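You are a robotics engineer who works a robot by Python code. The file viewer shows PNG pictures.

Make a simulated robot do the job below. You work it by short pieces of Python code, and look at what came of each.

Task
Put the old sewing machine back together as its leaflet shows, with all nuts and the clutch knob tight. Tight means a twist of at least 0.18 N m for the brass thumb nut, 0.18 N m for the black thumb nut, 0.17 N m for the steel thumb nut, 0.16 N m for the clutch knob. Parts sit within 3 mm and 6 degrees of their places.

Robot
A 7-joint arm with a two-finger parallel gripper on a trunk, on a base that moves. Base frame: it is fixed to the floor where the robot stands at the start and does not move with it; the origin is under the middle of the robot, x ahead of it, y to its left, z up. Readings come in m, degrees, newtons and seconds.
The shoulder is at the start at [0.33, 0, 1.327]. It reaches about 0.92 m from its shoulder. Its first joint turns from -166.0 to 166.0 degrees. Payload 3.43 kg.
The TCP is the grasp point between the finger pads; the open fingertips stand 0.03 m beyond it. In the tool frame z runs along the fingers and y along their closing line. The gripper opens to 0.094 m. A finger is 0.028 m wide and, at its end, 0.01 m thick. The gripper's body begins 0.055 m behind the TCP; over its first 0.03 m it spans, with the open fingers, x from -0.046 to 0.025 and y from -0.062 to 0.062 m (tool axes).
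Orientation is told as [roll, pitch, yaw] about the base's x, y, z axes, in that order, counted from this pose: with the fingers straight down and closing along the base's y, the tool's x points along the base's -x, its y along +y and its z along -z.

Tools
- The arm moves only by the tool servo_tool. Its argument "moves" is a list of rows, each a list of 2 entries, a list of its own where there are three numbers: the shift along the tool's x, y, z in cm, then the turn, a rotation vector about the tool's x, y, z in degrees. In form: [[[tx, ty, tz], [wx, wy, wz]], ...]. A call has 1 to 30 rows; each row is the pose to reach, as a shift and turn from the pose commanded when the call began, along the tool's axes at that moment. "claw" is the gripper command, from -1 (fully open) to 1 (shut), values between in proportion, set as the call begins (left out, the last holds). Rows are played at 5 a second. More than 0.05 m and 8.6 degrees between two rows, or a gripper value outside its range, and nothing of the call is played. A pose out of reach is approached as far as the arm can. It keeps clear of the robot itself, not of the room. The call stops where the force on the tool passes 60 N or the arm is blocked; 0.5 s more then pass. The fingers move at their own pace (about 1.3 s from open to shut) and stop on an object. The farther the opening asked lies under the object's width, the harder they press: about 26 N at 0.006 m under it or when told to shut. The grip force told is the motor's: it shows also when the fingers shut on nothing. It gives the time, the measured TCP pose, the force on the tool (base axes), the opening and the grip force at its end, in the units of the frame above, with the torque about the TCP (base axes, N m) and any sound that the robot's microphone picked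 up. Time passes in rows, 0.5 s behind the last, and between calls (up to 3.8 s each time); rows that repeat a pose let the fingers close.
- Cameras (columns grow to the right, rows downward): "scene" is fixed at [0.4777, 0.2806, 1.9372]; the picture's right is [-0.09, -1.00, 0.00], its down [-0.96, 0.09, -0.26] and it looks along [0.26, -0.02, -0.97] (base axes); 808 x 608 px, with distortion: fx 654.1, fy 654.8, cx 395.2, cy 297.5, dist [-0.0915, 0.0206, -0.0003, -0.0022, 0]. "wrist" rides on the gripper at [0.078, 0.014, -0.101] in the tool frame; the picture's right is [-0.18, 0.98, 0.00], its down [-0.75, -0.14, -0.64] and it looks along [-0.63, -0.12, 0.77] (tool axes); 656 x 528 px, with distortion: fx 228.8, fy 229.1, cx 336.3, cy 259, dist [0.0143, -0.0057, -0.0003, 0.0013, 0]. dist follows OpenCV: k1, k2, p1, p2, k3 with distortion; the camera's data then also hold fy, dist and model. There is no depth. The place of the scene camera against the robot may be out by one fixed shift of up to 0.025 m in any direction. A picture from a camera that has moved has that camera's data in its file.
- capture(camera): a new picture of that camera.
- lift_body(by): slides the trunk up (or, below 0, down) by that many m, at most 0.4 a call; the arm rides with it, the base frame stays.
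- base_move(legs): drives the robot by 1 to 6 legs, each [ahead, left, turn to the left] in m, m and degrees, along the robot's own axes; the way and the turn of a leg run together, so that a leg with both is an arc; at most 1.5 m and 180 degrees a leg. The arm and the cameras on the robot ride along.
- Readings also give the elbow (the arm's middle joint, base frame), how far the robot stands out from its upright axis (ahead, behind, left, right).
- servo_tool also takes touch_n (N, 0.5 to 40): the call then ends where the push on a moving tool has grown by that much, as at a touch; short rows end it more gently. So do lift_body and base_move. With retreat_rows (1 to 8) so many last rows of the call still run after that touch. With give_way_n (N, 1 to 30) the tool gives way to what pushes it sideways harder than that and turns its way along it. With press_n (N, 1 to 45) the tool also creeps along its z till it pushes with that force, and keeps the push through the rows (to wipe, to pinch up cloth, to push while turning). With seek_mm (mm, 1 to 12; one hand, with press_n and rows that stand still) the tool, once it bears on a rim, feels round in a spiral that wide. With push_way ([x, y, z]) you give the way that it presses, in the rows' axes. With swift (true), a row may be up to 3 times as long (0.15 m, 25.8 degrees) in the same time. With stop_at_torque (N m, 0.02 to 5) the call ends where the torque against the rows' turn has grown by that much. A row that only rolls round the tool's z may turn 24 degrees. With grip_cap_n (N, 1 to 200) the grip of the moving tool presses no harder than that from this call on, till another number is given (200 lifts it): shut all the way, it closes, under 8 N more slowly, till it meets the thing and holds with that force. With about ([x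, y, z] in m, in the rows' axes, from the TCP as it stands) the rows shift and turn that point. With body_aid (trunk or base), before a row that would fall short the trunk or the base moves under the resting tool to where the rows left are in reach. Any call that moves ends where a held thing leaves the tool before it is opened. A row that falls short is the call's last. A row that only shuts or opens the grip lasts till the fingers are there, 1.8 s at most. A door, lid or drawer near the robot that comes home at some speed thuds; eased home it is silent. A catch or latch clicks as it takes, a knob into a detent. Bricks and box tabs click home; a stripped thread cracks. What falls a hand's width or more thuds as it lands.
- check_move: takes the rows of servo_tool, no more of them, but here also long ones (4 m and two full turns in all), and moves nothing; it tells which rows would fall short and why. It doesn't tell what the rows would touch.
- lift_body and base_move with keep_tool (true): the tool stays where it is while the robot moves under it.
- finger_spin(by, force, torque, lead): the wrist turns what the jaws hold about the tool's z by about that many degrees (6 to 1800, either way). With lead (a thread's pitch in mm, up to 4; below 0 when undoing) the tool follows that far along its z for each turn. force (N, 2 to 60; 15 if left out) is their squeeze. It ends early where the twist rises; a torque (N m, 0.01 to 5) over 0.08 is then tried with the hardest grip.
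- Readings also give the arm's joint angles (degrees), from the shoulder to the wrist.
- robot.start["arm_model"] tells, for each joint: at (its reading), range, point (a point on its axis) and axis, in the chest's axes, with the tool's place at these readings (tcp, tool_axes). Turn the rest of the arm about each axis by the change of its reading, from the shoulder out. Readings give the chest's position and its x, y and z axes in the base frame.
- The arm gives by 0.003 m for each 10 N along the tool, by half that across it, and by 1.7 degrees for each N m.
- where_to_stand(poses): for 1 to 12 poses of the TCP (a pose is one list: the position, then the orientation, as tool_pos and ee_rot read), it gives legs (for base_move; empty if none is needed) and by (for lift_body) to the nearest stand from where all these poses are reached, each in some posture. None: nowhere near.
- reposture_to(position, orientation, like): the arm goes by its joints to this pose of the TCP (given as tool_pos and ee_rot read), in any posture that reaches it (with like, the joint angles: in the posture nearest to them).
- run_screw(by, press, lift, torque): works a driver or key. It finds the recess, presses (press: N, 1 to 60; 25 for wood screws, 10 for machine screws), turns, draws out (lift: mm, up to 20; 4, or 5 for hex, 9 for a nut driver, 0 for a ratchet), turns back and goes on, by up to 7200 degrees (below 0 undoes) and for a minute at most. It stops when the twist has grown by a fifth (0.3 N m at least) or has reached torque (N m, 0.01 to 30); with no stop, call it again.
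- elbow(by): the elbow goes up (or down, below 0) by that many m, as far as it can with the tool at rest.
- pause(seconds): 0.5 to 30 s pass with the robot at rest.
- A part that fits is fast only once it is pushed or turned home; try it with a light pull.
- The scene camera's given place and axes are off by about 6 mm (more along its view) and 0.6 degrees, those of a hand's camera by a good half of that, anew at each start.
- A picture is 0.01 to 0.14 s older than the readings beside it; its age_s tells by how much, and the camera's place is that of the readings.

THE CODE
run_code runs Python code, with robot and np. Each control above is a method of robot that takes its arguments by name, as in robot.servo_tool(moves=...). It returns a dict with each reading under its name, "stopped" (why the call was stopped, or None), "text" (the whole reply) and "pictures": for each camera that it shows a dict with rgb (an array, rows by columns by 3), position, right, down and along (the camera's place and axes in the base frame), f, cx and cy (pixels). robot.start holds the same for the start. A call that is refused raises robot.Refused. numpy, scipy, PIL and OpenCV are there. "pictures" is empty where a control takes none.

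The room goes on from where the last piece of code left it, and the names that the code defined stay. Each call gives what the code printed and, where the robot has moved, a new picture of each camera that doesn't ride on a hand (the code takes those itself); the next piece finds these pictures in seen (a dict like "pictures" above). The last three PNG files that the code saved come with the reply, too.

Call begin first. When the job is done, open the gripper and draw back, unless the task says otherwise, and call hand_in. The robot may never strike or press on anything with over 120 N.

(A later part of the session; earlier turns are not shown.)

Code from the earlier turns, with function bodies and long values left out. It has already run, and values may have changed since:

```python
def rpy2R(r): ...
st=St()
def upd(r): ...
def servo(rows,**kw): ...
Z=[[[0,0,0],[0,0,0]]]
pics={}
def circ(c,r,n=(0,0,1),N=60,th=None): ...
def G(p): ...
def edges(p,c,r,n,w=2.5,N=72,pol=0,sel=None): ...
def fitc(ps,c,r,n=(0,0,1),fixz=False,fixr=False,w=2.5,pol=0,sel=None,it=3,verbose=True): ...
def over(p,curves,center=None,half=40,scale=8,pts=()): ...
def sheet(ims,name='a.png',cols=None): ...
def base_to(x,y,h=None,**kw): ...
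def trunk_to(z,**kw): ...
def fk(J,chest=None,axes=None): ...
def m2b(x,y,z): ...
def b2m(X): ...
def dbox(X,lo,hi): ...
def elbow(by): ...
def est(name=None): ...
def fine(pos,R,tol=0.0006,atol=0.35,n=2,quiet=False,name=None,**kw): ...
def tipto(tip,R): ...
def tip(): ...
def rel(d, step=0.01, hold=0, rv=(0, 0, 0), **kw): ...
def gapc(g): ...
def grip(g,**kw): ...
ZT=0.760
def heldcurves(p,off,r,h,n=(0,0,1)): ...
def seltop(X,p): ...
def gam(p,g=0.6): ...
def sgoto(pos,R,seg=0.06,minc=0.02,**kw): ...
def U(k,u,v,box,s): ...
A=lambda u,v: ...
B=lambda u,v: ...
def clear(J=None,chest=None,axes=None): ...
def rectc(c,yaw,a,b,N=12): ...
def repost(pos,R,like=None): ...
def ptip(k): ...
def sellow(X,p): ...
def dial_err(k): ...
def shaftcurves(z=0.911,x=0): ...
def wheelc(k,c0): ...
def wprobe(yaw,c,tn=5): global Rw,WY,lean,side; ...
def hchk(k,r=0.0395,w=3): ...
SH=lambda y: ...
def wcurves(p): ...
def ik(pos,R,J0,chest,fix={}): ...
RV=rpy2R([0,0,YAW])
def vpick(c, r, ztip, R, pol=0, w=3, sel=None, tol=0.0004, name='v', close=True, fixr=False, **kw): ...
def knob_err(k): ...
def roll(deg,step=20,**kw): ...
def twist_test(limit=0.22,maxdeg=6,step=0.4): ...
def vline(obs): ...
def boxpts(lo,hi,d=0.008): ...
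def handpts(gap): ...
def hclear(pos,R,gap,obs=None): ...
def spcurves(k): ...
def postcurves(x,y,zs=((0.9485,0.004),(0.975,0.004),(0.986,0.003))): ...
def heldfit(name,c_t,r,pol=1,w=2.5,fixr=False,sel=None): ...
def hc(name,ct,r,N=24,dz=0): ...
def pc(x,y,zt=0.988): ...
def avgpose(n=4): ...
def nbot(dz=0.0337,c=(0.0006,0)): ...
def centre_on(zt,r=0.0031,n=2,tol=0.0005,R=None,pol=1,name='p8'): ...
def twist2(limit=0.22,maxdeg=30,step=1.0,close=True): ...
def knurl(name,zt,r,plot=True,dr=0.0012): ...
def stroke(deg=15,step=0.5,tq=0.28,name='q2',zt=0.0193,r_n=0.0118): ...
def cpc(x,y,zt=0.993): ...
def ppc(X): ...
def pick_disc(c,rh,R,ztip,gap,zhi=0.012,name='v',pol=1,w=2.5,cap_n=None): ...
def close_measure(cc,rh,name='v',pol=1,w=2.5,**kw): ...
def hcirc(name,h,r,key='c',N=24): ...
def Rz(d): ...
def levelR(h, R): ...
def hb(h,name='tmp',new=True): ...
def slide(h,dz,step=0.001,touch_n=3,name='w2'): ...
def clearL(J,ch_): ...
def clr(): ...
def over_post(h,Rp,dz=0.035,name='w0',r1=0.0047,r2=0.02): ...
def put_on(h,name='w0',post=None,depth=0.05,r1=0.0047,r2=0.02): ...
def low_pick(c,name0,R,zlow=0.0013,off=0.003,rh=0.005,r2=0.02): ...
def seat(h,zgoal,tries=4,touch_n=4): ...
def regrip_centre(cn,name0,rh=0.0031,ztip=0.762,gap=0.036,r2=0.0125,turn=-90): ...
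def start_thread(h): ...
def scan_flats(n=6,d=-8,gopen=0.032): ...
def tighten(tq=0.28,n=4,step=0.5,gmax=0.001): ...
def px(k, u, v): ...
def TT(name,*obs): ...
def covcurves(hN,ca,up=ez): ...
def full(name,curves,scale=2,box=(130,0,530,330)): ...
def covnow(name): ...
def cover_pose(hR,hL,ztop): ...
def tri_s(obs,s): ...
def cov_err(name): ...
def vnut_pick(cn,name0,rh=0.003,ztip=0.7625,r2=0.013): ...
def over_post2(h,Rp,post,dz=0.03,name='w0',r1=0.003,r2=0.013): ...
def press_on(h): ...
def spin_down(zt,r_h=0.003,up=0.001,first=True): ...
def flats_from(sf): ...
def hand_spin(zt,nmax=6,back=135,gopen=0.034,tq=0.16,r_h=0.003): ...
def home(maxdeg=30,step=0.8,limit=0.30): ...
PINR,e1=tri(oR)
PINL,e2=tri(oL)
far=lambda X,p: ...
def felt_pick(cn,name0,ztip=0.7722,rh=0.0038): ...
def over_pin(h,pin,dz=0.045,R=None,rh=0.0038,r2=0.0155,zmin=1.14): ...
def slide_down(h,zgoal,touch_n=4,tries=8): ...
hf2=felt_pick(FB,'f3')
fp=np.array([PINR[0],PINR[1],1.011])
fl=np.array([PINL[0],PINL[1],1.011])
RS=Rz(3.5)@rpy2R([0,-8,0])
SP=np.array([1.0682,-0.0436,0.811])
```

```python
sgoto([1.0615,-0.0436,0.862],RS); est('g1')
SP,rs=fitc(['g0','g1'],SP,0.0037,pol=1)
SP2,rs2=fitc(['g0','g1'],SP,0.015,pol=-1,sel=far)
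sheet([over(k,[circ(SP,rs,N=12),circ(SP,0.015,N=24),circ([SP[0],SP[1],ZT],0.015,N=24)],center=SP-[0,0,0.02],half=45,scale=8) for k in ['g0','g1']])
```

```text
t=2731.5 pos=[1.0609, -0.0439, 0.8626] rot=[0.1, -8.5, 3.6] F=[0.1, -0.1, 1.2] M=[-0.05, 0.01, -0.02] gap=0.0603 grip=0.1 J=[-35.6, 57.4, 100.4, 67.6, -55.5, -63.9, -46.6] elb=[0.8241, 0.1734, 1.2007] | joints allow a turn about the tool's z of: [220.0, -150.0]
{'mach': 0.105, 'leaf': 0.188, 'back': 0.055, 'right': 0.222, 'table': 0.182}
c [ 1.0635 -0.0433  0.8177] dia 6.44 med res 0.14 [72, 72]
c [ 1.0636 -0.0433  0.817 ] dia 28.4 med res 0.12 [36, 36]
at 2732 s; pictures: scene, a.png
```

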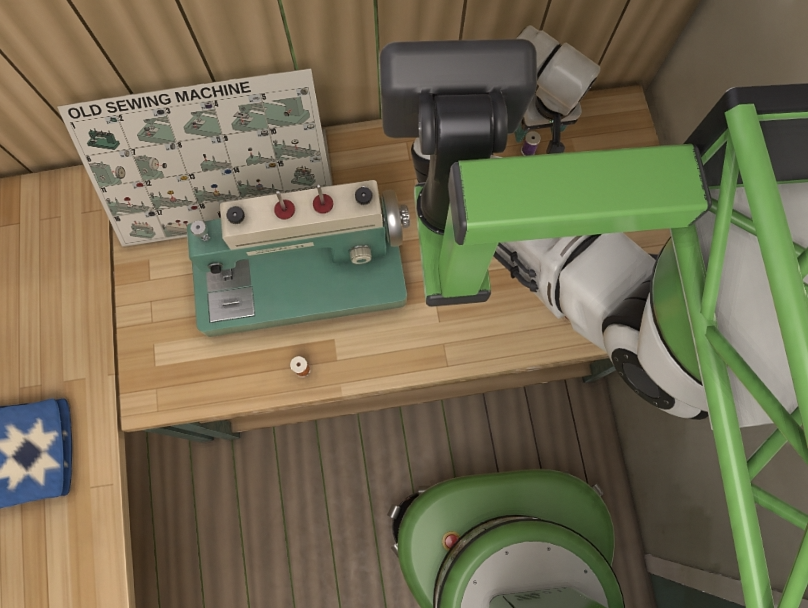

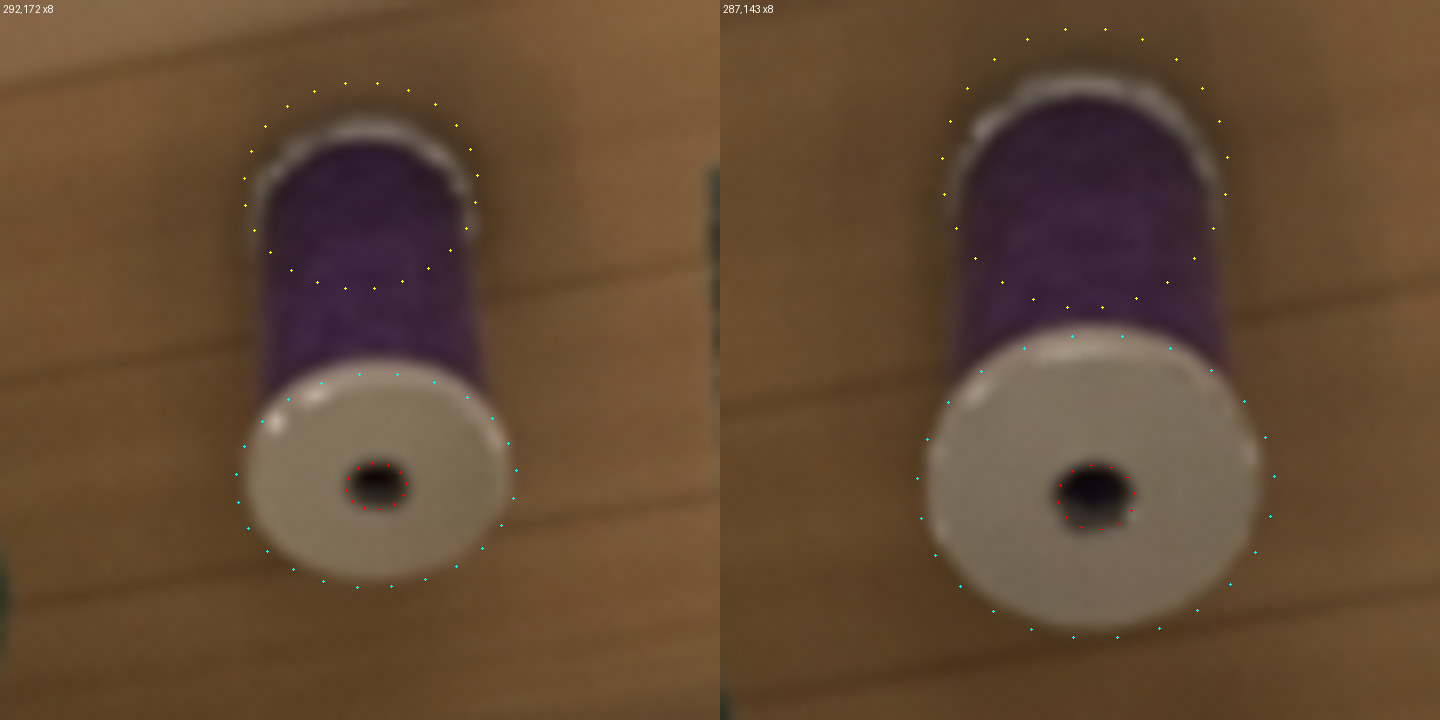

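```python
ims=[]
for zt_ in (0.810,0.812):
    c0=np.array([1.068,-0.0433,zt_])
    c1,r1_=fitc(['g1'],c0,0.0037,pol=1,fixz=True)
    c2,r2_=fitc(['g1'],c1,0.0148,pol=-1,sel=far,fixz=True)
    ims.append(over('g1',[circ(c1,r1_,N=12),circ(c1,0.015,N=36),circ([c1[0],c1[1],ZT],0.015,N=36)],center=c1-[0,0,0.02],half=45,scale=8))
sheet(ims)
```

```text
c [ 1.0688 -0.0441  0.81  ] dia 6.92 med res 0.08 [72]
c [ 1.0686 -0.044   0.81  ] dia 29.52 med res 0.07 [36]
c [ 1.0674 -0.044   0.812 ] dia 6.82 med res 0.08 [72]
c [ 1.0672 -0.0439  0.812 ] dia 29.1 med res 0.08 [36]
at 2732 s; pictures: a.png
```

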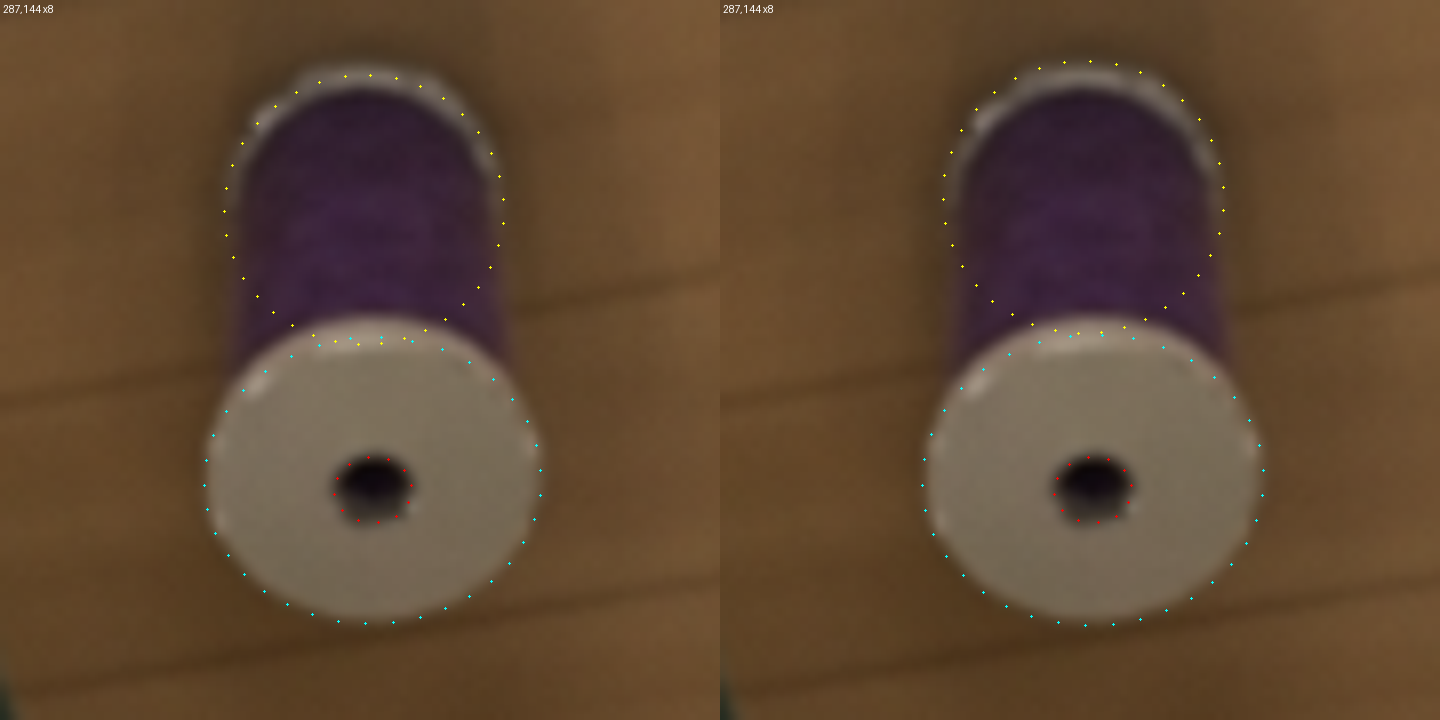

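```python
SP=np.array([1.0674,-0.044,0.812])
grip(0.05)
tp=np.array([SP[0]-0.0015,SP[1],0.803])
sgoto(tp-RS[:,2]*0.045,RS); est('g1')
e=tp-pics['g1']['tcp']; print(e)
rel(e,step=0.004,hold=2,touch_n=3); est('g2'); print(pics['g2']['tcp'].round(4),clear())
c1,r1_=fitc(['g2'],SP,0.0035,pol=1,fixz=True); p=pics['g2']; print('in tool',(p['R'].T@(c1-p['tcp'])*1000).round(1))
sheet([over('g2',[circ(c1,r1_,N=12),circ(c1,0.015,N=36),circ([c1[0],c1[1],ZT],0.015,N=36)],center=c1-[0,0,0.02],half=65,scale=7)])
```

```text
t=2732.3 pos=[1.062, -0.0429, 0.8643] rot=[0.1, -8.5, 3.6] F=[-0.3, -0.4, -0.9] M=[0.01, 0.0, 0.01] gap=0.0496 grip=0.1 J=[-35.9, 57.4, 100.4, 67.8, -55.5, -63.9, -46.6] elb=[0.8205, 0.1739, 1.204] | mean force: [-0.03, -0.24, -0.01] | joints allow a turn about the tool's z of: [220.0, -150.0]
t=2732.9 pos=[1.0595, -0.0444, 0.8469] rot=[-0.5, -7.8, 3.8] F=[0.5, 0.0, 0.6] M=[0.01, 0.04, 0.01] gap=0.0496 grip=0.0 J=[-34.9, 55.6, 99.9, 64.6, -55.5, -62.3, -44.7] elb=[0.8205, 0.1666, 1.196] | joints allow a turn about the tool's z of: [220.0, -150.0]
{'mach': 0.099, 'leaf': 0.187, 'back': 0.056, 'right': 0.223, 'table': 0.165}
[ 0.006   0.0008 -0.044 ]
t=2735.9 pos=[1.0659, -0.0441, 0.8025] rot=[-0.5, -7.8, 3.8] F=[-0.1, -0.7, 0.3] M=[0.03, 0.02, -0.04] gap=0.0496 grip=0.1 J=[-30.7, 51.6, 97.4, 53.7, -55.3, -56.8, -39.3] elb=[0.8142, 0.1345, 1.1764] | mean force: [-0.23, -0.02, -0.44] | joints allow a turn about the tool's z of: [210.0, -150.0]
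[ 1.0656 -0.044   0.8021] {'mach': 0.096, 'leaf': 0.193, 'back': 0.055, 'right': 0.223, 'table': 0.121}
c [ 1.069  -0.0439  0.812 ] dia 6.9 med res 0.08 [72]
in tool [-4.8 -0.1 -9.3]
at 2736 s; pictures: scene, a.png
```

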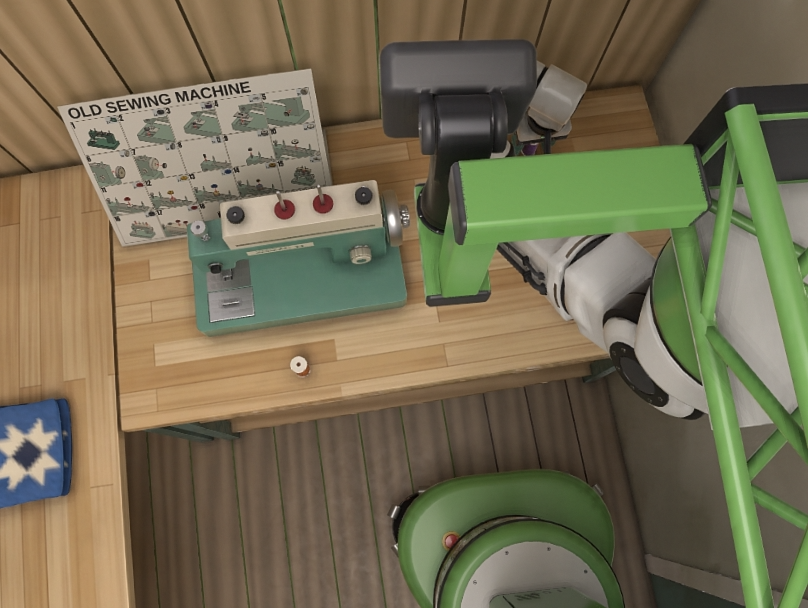

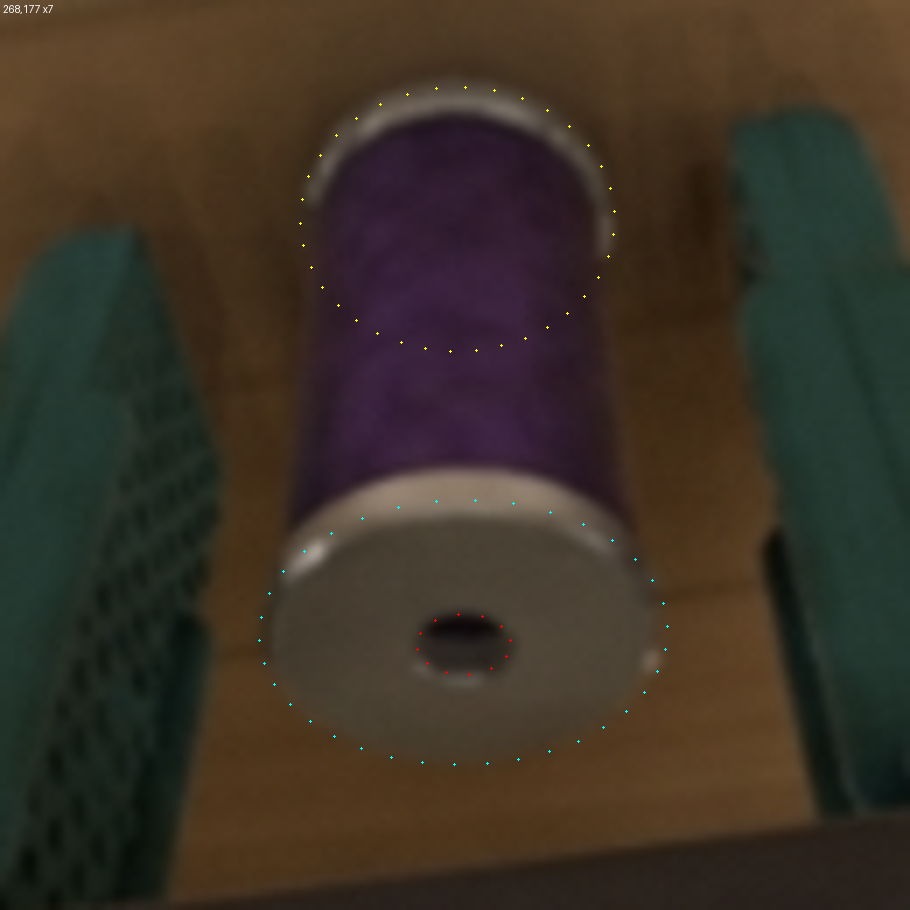

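```python
def spool_close(c0,name='v'):
    h=close_measure(c0,0.0035,grip_cap_n=15)
    rel(np.array([0,0,0.03]),step=0.008); est('v2')
    sheet([over(k,[hcirc(k,h,0.0035),hcirc(k,h,0.015,N=36),hcirc(k,h,0.015,'b',N=36)],center=pics[k]['tcp']+pics[k]['R']@(h['c']*.6+h['b']*.4),half=60,scale=7) for k in ['v','v2']])
    return h
hs=spool_close(np.array([1.068,-0.0439,0.8128]))
```

```text
t=2738.1 pos=[1.0663, -0.0441, 0.8025] rot=[-0.1, -7.8, 3.7] F=[0.2, -0.2, 1.0] M=[-0.03, 0.02, 0.01] gap=0.0286 grip=14.9 J=[-30.4, 51.7, 97.3, 53.5, -55.1, -57.1, -39.3] elb=[0.8148, 0.1349, 1.1767] | mean force: [-0.05, 0.15, 0.49] | joints allow a turn about the tool's z of: [210.0, -150.0]
c [ 1.0681 -0.0437  0.8128] dia 6.97 med res 0.13 [67]
{'c': array([-0.0035, -0.0004, -0.0101]), 'n': array([-0.1371, -0.0022, -0.9906]), 'r': 0.0035, 'b': array([ 0.0038, -0.0002,  0.0422])}
t=2739.3 pos=[1.0648, -0.0436, 0.8324] rot=[-0.2, -7.8, 3.7] F=[-0.6, -0.2, 0.6] M=[0.03, -0.04, 0.04] gap=0.0286 grip=15.4 J=[-32.9, 54.5, 98.9, 60.0, -55.7, -60.5, -42.5] elb=[0.8201, 0.153, 1.1913] | joints allow a turn about the tool's z of: [220.0, -150.0]
at 2739 s; pictures: scene, a.png
```

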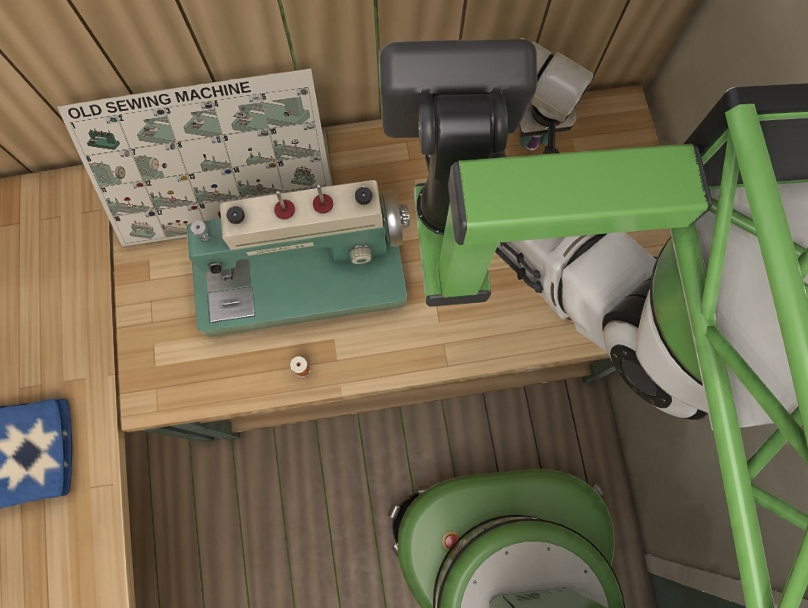

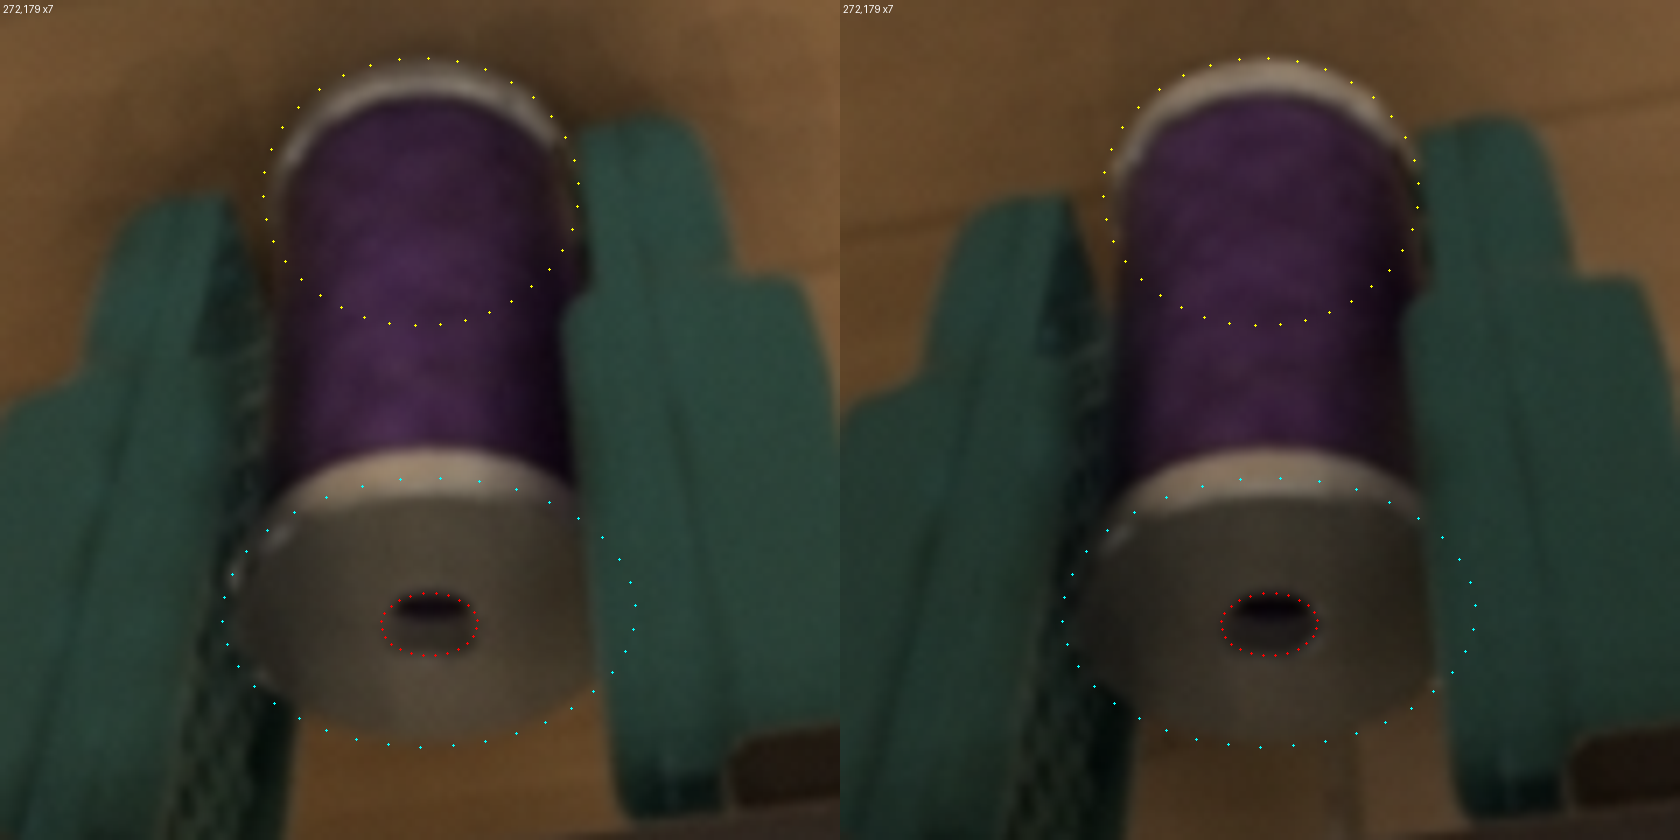

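```python
sgoto([1.0,-0.04,0.95],RS)
sgoto([0.96,0.05,1.155],Rz(57)@RS)
if st.r['joint angles'][1]>78: upd(robot.elbow(by=-0.04))
base_to(0.15,0.19)
RS9=Rz(90)@RS
def over_pin2(h,pin,R,dz=0.045):
    Rp=levelR(h,R); tp=pin+[0,0,dz]-Rp@h['b']
    sgoto([tp[0],tp[1],max(tp[2],1.155)],Rp); est('w0')
    p=pics['w0']; print('bottom',hb(h,'w0',False).round(4),'axis',(p['R']@h['n']).round(4))
    sheet([over('w0',[hcirc('w0',h,0.0035),hcirc('w0',h,0.0146,N=36),hcirc('w0',h,0.0146,'b',N=36),circ(pin,0.0017,N=10)],center=pin+[0,0,0.055],half=68,scale=8)])
over_pin2(hs,PINL,RS9)
```

```text
t=2741.8 pos=[0.999, -0.0384, 0.9509] rot=[0.3, -8.0, 3.7] F=[0.0, 0.5, -0.5] M=[-0.04, 0.04, -0.02] gap=0.0286 grip=15.0 J=[-46.0, 63.7, 103.1, 93.6, -55.4, -75.9, -58.5] elb=[0.8039, 0.232, 1.2363] | joints allow a turn about the tool's z of: [240.0, -160.0]
{'mach': 0.119, 'leaf': 0.197, 'back': 0.109, 'right': 0.235, 'table': 0.269}
t=2745.3 pos=[0.9595, 0.0504, 1.1547] rot=[0.1, -7.9, 60.7] F=[0.1, 0.3, 0.1] M=[0.02, 0.04, 0.02] gap=0.0285 grip=14.4 J=[-57.5, 78.9, 88.1, 112.5, -73.2, -99.3, -114.5] elb=[0.7789, 0.3084, 1.339] | joints allow a turn about the tool's z of: [40.0, -60.0]
{'mach': 0.199, 'leaf': 0.281, 'back': 0.129, 'right': 0.302, 'table': 0.474}
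t=2747.9 pos=[0.8897, 0.2186, 1.1547] rot=[0.1, -7.9, 60.6] F=[-0.6, -0.1, -0.6] M=[-0.04, 0.01, 0.0] gap=0.0285 grip=14.5 J=[-57.5, 73.9, 84.6, 112.7, -69.6, -104.1, -112.5] elb=[0.7043, 0.4704, 1.311]
[0.1534, 0.1924, -0.3] [0.4789, 0.1911, 1.4105] [0.831, 0.45, 0.361, 0.323]
t=2751.7 pos=[0.8751, 0.4108, 1.1579] rot=[-0.5, -8.1, 93.2] F=[0.3, 0.1, 0.2] M=[-0.02, -0.02, 0.02] gap=0.0285 grip=14.5 J=[-79.1, 80.4, 88.1, 104.0, -73.7, -97.4, -117.0] elb=[0.5846, 0.5426, 1.3512] | joints allow a turn about the tool's z of: [10.0, -60.0]
{'mach': 0.161, 'leaf': 0.233, 'back': 0.203, 'right': 0.488, 'table': 0.476}
bottom [0.8759 0.4127 1.1161] axis [-0.0057 -0.0036  1.    ]
at 2752 s; pictures: scene, a.png
```

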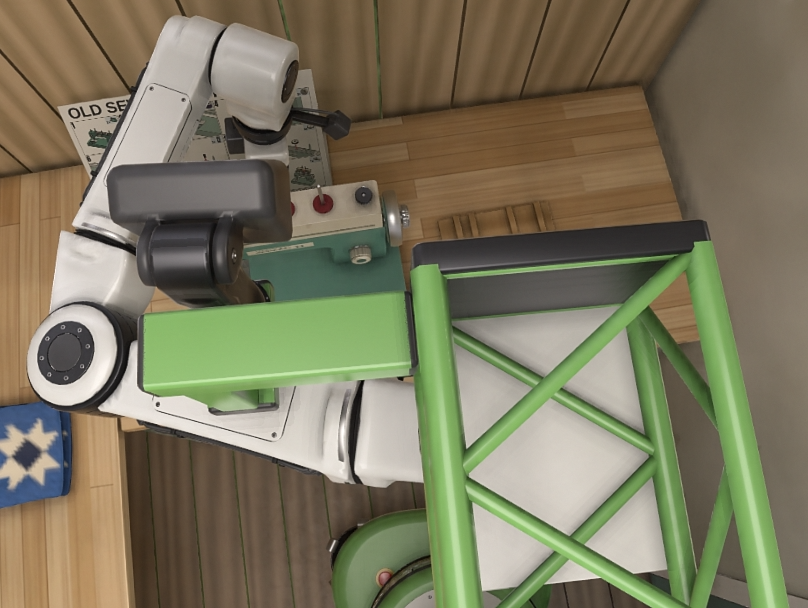

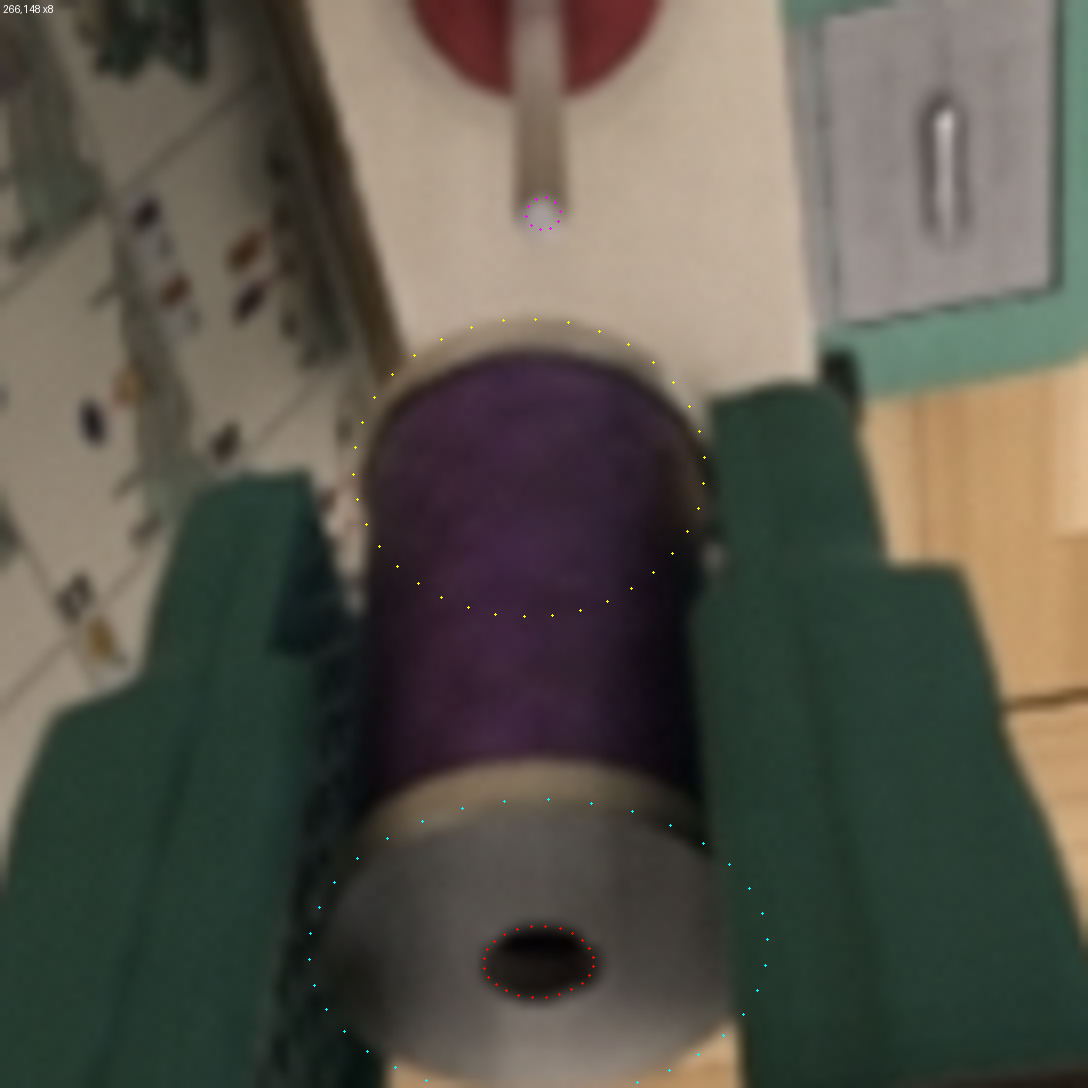

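```python
hs['b']=hs['b']+[0,0.0003,0]; hs['c']=hs['c']+[0,0.0002,0]
aimL=PINL+[-0.0003,-0.0006,0]
put_on(hs,'w0',post=aimL,depth=0.016,r1=0.0035,r2=0.0146)
```

```text
e [ -1.6   0.3 -40.9]
t=2754.1 pos=[0.8723, 0.4108, 1.1168] rot=[-0.4, -8.2, 93.6] F=[0.2, -0.3, 0.1] M=[-0.03, -0.02, 0.01] gap=0.0285 grip=14.5 J=[-79.6, 76.8, 91.3, 103.3, -69.3, -95.2, -117.0] elb=[0.5828, 0.5405, 1.3287] | mean force: [0.1, -0.18, -0.14] | joints allow a turn about the tool's z of: [50.0, -60.0]
bottom [0.8731 0.4134 1.0749] e [ 1.  -0.5 -4.8]
t=2754.8 pos=[0.8744, 0.4101, 1.1175] rot=[-0.4, -8.2, 93.6] F=[0.3, -0.7, -1.0] M=[-0.01, -0.01, -0.01] gap=0.0285 grip=14.3 J=[-79.5, 76.8, 91.1, 103.1, -69.4, -95.2, -117.0] elb=[0.5857, 0.5362, 1.3295] | mean force: [-0.3, 0.08, -0.27] | joints allow a turn about the tool's z of: [50.0, -60.0]
bottom [0.8745 0.412  1.0744]
t=2758.3 pos=[0.8732, 0.4098, 1.1003] rot=[-0.4, -8.2, 93.6] F=[0.1, -0.1, -0.1] M=[-0.03, 0.02, -0.02] gap=0.0285 grip=14.3 J=[-79.5, 76.3, 92.9, 102.4, -68.5, -93.5, -116.9] elb=[0.5847, 0.537, 1.3214] | joints allow a turn about the tool's z of: [60.0, -70.0]
bottom [0.8748 0.4127 1.0582]
at 2758 s; pictures: scene, a.png
```

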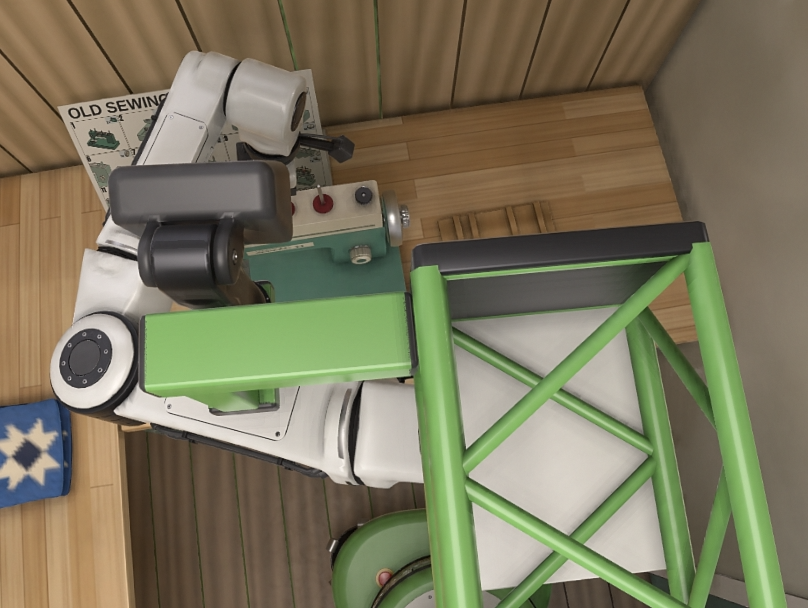

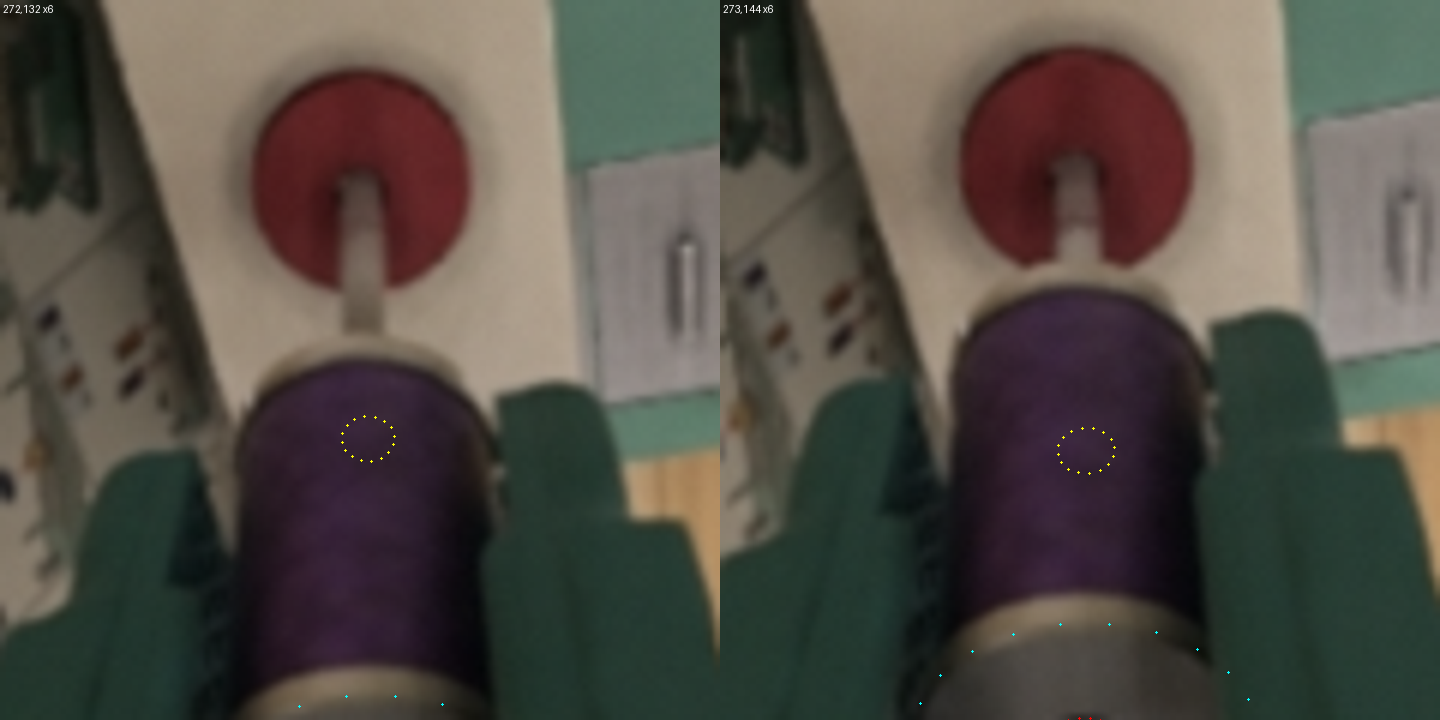

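```python
b=slide_down(hs,1.0135)
r=rel([0,0,-0.005],step=0.0005,touch_n=3); print(hb(hs,'w2').round(4)); r=servo(Z*4); print(r['mean force'])
sheet([over('w2',[hcirc('w2',hs,0.0035),hcirc('w2',hs,0.0146,N=36),hcirc('w2',hs,0.0146,'b',N=36),circ(PINL,0.0017,N=10)],center=PINL-[0,0,0.025],half=68,scale=7)])
```

```text
bottom [0.8748 0.4127 1.0582] F [-0.06 -0.17  0.03]
t=2763.5 pos=[0.8729, 0.4111, 1.081] rot=[-0.4, -8.2, 93.6] F=[1.3, 1.2, 0.1] M=[0.03, 0.01, 0.0] gap=0.0285 grip=13.8 J=[-79.6, 74.5, 94.3, 101.5, -66.4, -92.3, -116.5] elb=[0.5831, 0.5357, 1.3098] | joints allow a turn about the tool's z of: [70.0, -70.0]
bottom [0.8746 0.4129 1.039 ] F [-0.11  0.25  0.  ]
t=2768.9 pos=[0.8726, 0.4117, 1.061] rot=[-0.3, -8.2, 93.6] F=[0.1, 0.2, 0.5] M=[0.02, -0.04, 0.02] gap=0.0285 grip=14.7 J=[-79.5, 73.7, 96.2, 100.5, -65.3, -90.3, -116.4] elb=[0.5807, 0.5326, 1.2995] | joints allow a turn about the tool's z of: [90.0, -70.0]
bottom [0.8733 0.414  1.0182] F [-0.29 -0.13 -0.06]
t=2770.9 pos=[0.8728, 0.4103, 1.0564] rot=[-0.3, -8.1, 93.6] F=[-0.6, 1.5, -0.1] M=[0.03, 0.02, 0.03] gap=0.0285 grip=14.4 J=[-79.5, 73.3, 96.5, 100.1, -64.9, -90.0, -116.2] elb=[0.581, 0.5294, 1.3] | joints allow a turn about the tool's z of: [90.0, -70.0]
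final bottom [0.8735 0.4126 1.014 ]
t=2772.7 pos=[0.8735, 0.4106, 1.0533] rot=[-0.4, -8.1, 93.6] F=[0.5, 2.1, 1.2] M=[-0.05, 0.03, 0.01] gap=0.0285 grip=14.5 J=[-79.5, 73.0, 96.6, 100.0, -64.6, -89.8, -116.1] elb=[0.5827, 0.5306, 1.2969] STOP:stopped in row 6: the force on the tool changed by as much as was asked; the commanded pose now lies on the row's line, as far along as the tool got | joints allow a turn about the tool's z of: [90.0, -70.0] | stopped in row 6: the force on the tool changed by as much as was asked; the commanded pose now lies on the row's line, as far along as the tool got
[0.8746 0.4127 1.0112]
[1.07, 0.51, 1.37]
at 2774 s; pictures: scene, a.png
```

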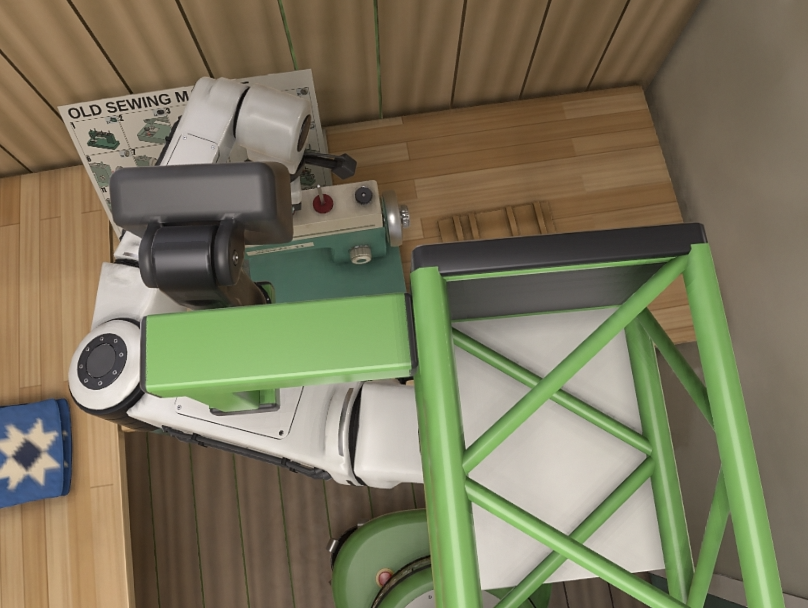

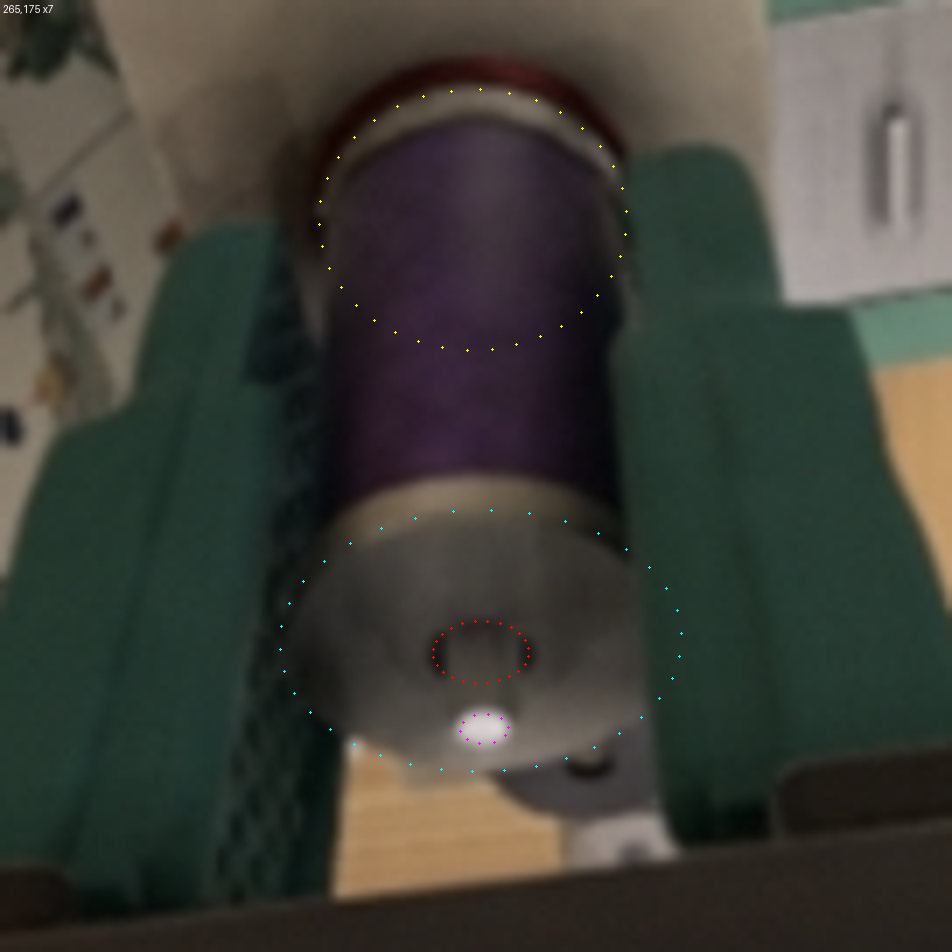

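```python
grip(0.046); est('w3')
rel([0,0,0.085],step=0.012); est('w4')
spL=np.array([PINL[0],PINL[1],1.0638])
sheet([over(k,[circ(spL,0.0146,N=30),circ([PINL[0],PINL[1],1.011],0.0146,N=30),circ(PINL,0.0017,N=10)],center=PINL-[0,0,0.03],half=62,scale=6) for k in ['w3','w4']])
```

```text
t=2774.6 pos=[0.8724, 0.4123, 1.0535] rot=[-0.3, -8.1, 93.6] F=[-0.5, -0.1, 0.1] M=[0.0, 0.02, 0.0] gap=0.0457 grip=0.2 J=[-79.6, 73.0, 96.7, 100.0, -64.6, -89.8, -116.1] elb=[0.5823, 0.5318, 1.2935] | mean force: [0.53, 0.0, 0.41] | joints allow a turn about the tool's z of: [90.0, -70.0]
t=2776.6 pos=[0.8738, 0.4106, 1.1383] rot=[-0.4, -8.1, 93.6] F=[0.7, 0.2, 0.8] M=[-0.02, 0.0, 0.01] gap=0.0457 grip=0.1 J=[-79.4, 79.2, 89.3, 103.9, -72.2, -96.5, -117.4] elb=[0.5811, 0.5403, 1.3387] | joints allow a turn about the tool's z of: [30.0, -60.0]
at 2777 s; pictures: scene, a.png
```

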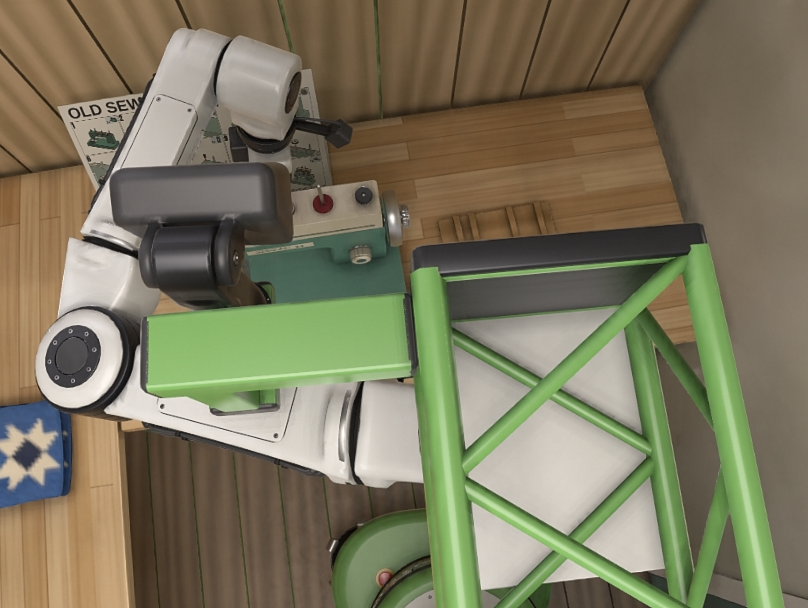

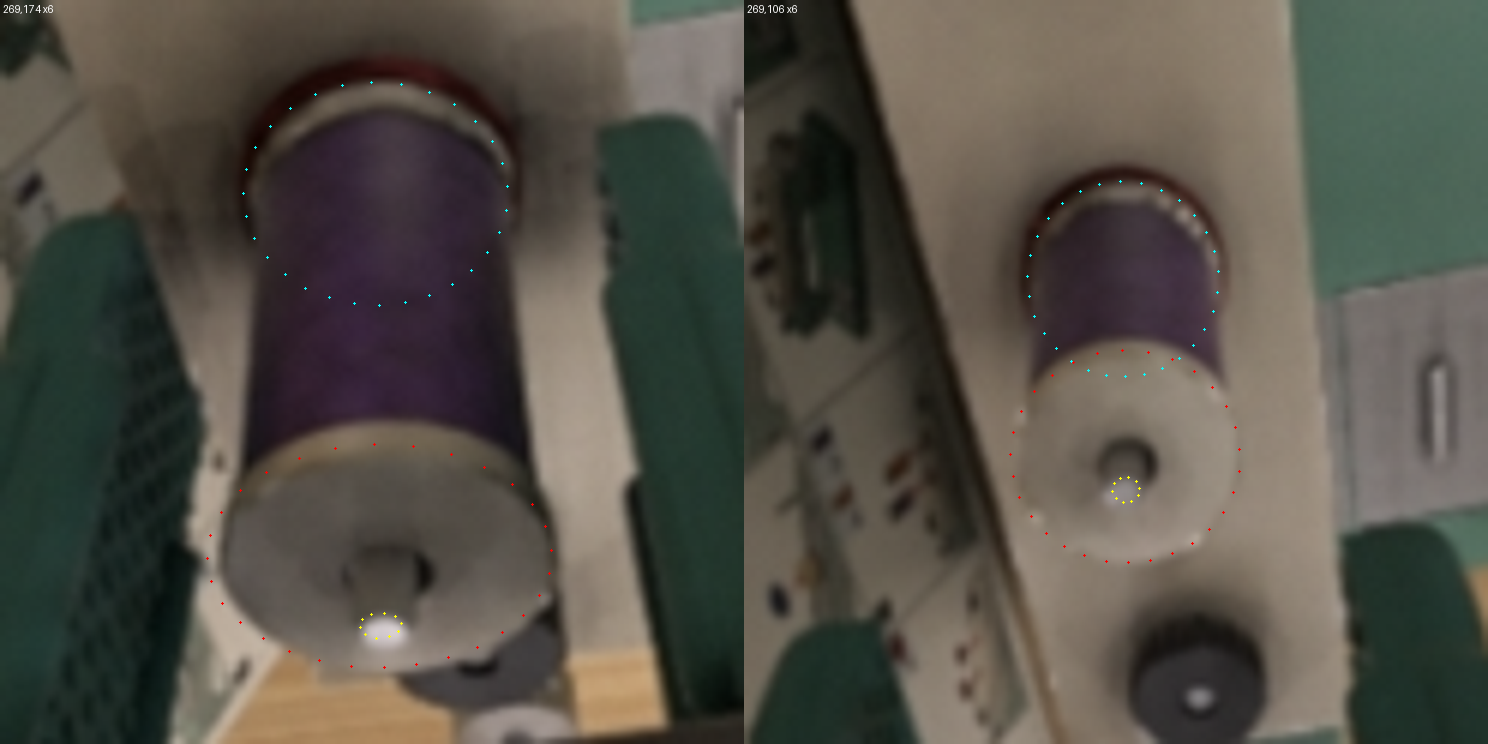

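```python
upd(robot.elbow(by=-0.04))
base_to(0.0,0.25)
sgoto([0.668,0.432,1.08],rpy2R([0,0,45]))
grip(0.055,grip_cap_n=200)
sgoto([0.668,0.432,0.87],RV); est('g1')
SO=np.array([0.6682,0.4321,0.8128])
c1,r1_=fitc(['g1'],SO,0.0035,pol=1,fixz=True)
sheet([over('g1',[circ(c1,r1_,N=12),circ(c1,0.0146,N=36),circ([c1[0],c1[1],ZT],0.0146,N=36)],center=c1-[0,0,0.02],half=45,scale=10)])
```

```text
t=2779.0 pos=[0.7189, 0.4696, 1.1385] rot=[-0.4, -8.1, 93.7] F=[0.7, 0.3, 0.9] M=[-0.02, 0.0, -0.04] gap=0.0457 grip=0.0 J=[-79.4, 74.7, 85.1, 104.2, -68.6, -101.5, -115.6] elb=[0.4266, 0.5934, 1.3131]
[-0.0086, 0.2537, -0.6] [0.3253, 0.2496, 1.4067] [0.793, 0.45, 0.422, 0.33]
t=2781.5 pos=[0.6689, 0.4333, 1.0818] rot=[0.1, 0.0, 45.0] F=[-0.9, -0.3, 0.2] M=[-0.03, 0.01, -0.02] gap=0.0457 grip=0.0 J=[-87.0, 72.5, 95.6, 111.1, -71.6, -91.4, -70.0] elb=[0.3858, 0.5996, 1.2894] | joints allow a turn about the tool's z of: [110.0, -110.0]
{'mach': 0.179, 'leaf': 0.319, 'back': 0.403, 'right': 0.553, 'table': 0.401}
t=2782.8 pos=[0.6687, 0.4336, 1.0811] rot=[0.1, 0.1, 45.0] F=[0.7, -0.1, -0.4] M=[0.01, 0.0, 0.01] gap=0.0545 grip=0.1 J=[-87.1, 72.4, 95.6, 111.2, -71.6, -91.5, -69.9] elb=[0.3859, 0.5979, 1.2923] | mean force: [0.04, -0.02, -0.1] | joints allow a turn about the tool's z of: [110.0, -110.0]
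t=2786.4 pos=[0.6691, 0.431, 0.8706] rot=[0.0, 0.1, 3.6] F=[0.4, -0.1, -0.7] M=[0.0, -0.03, 0.01] gap=0.0545 grip=0.0 J=[-83.4, 61.6, 115.1, 90.1, -59.2, -68.2, -23.1] elb=[0.3962, 0.5599, 1.2181] | joints allow a turn about the tool's z of: [200.0, -200.0]
{'mach': 0.102, 'leaf': 0.25, 'back': 0.409, 'right': 0.554, 'table': 0.19}
c [0.6687 0.432  0.8128] dia 6.93 med res 0.15 [72]
at 2786 s; pictures: scene, a.png
```

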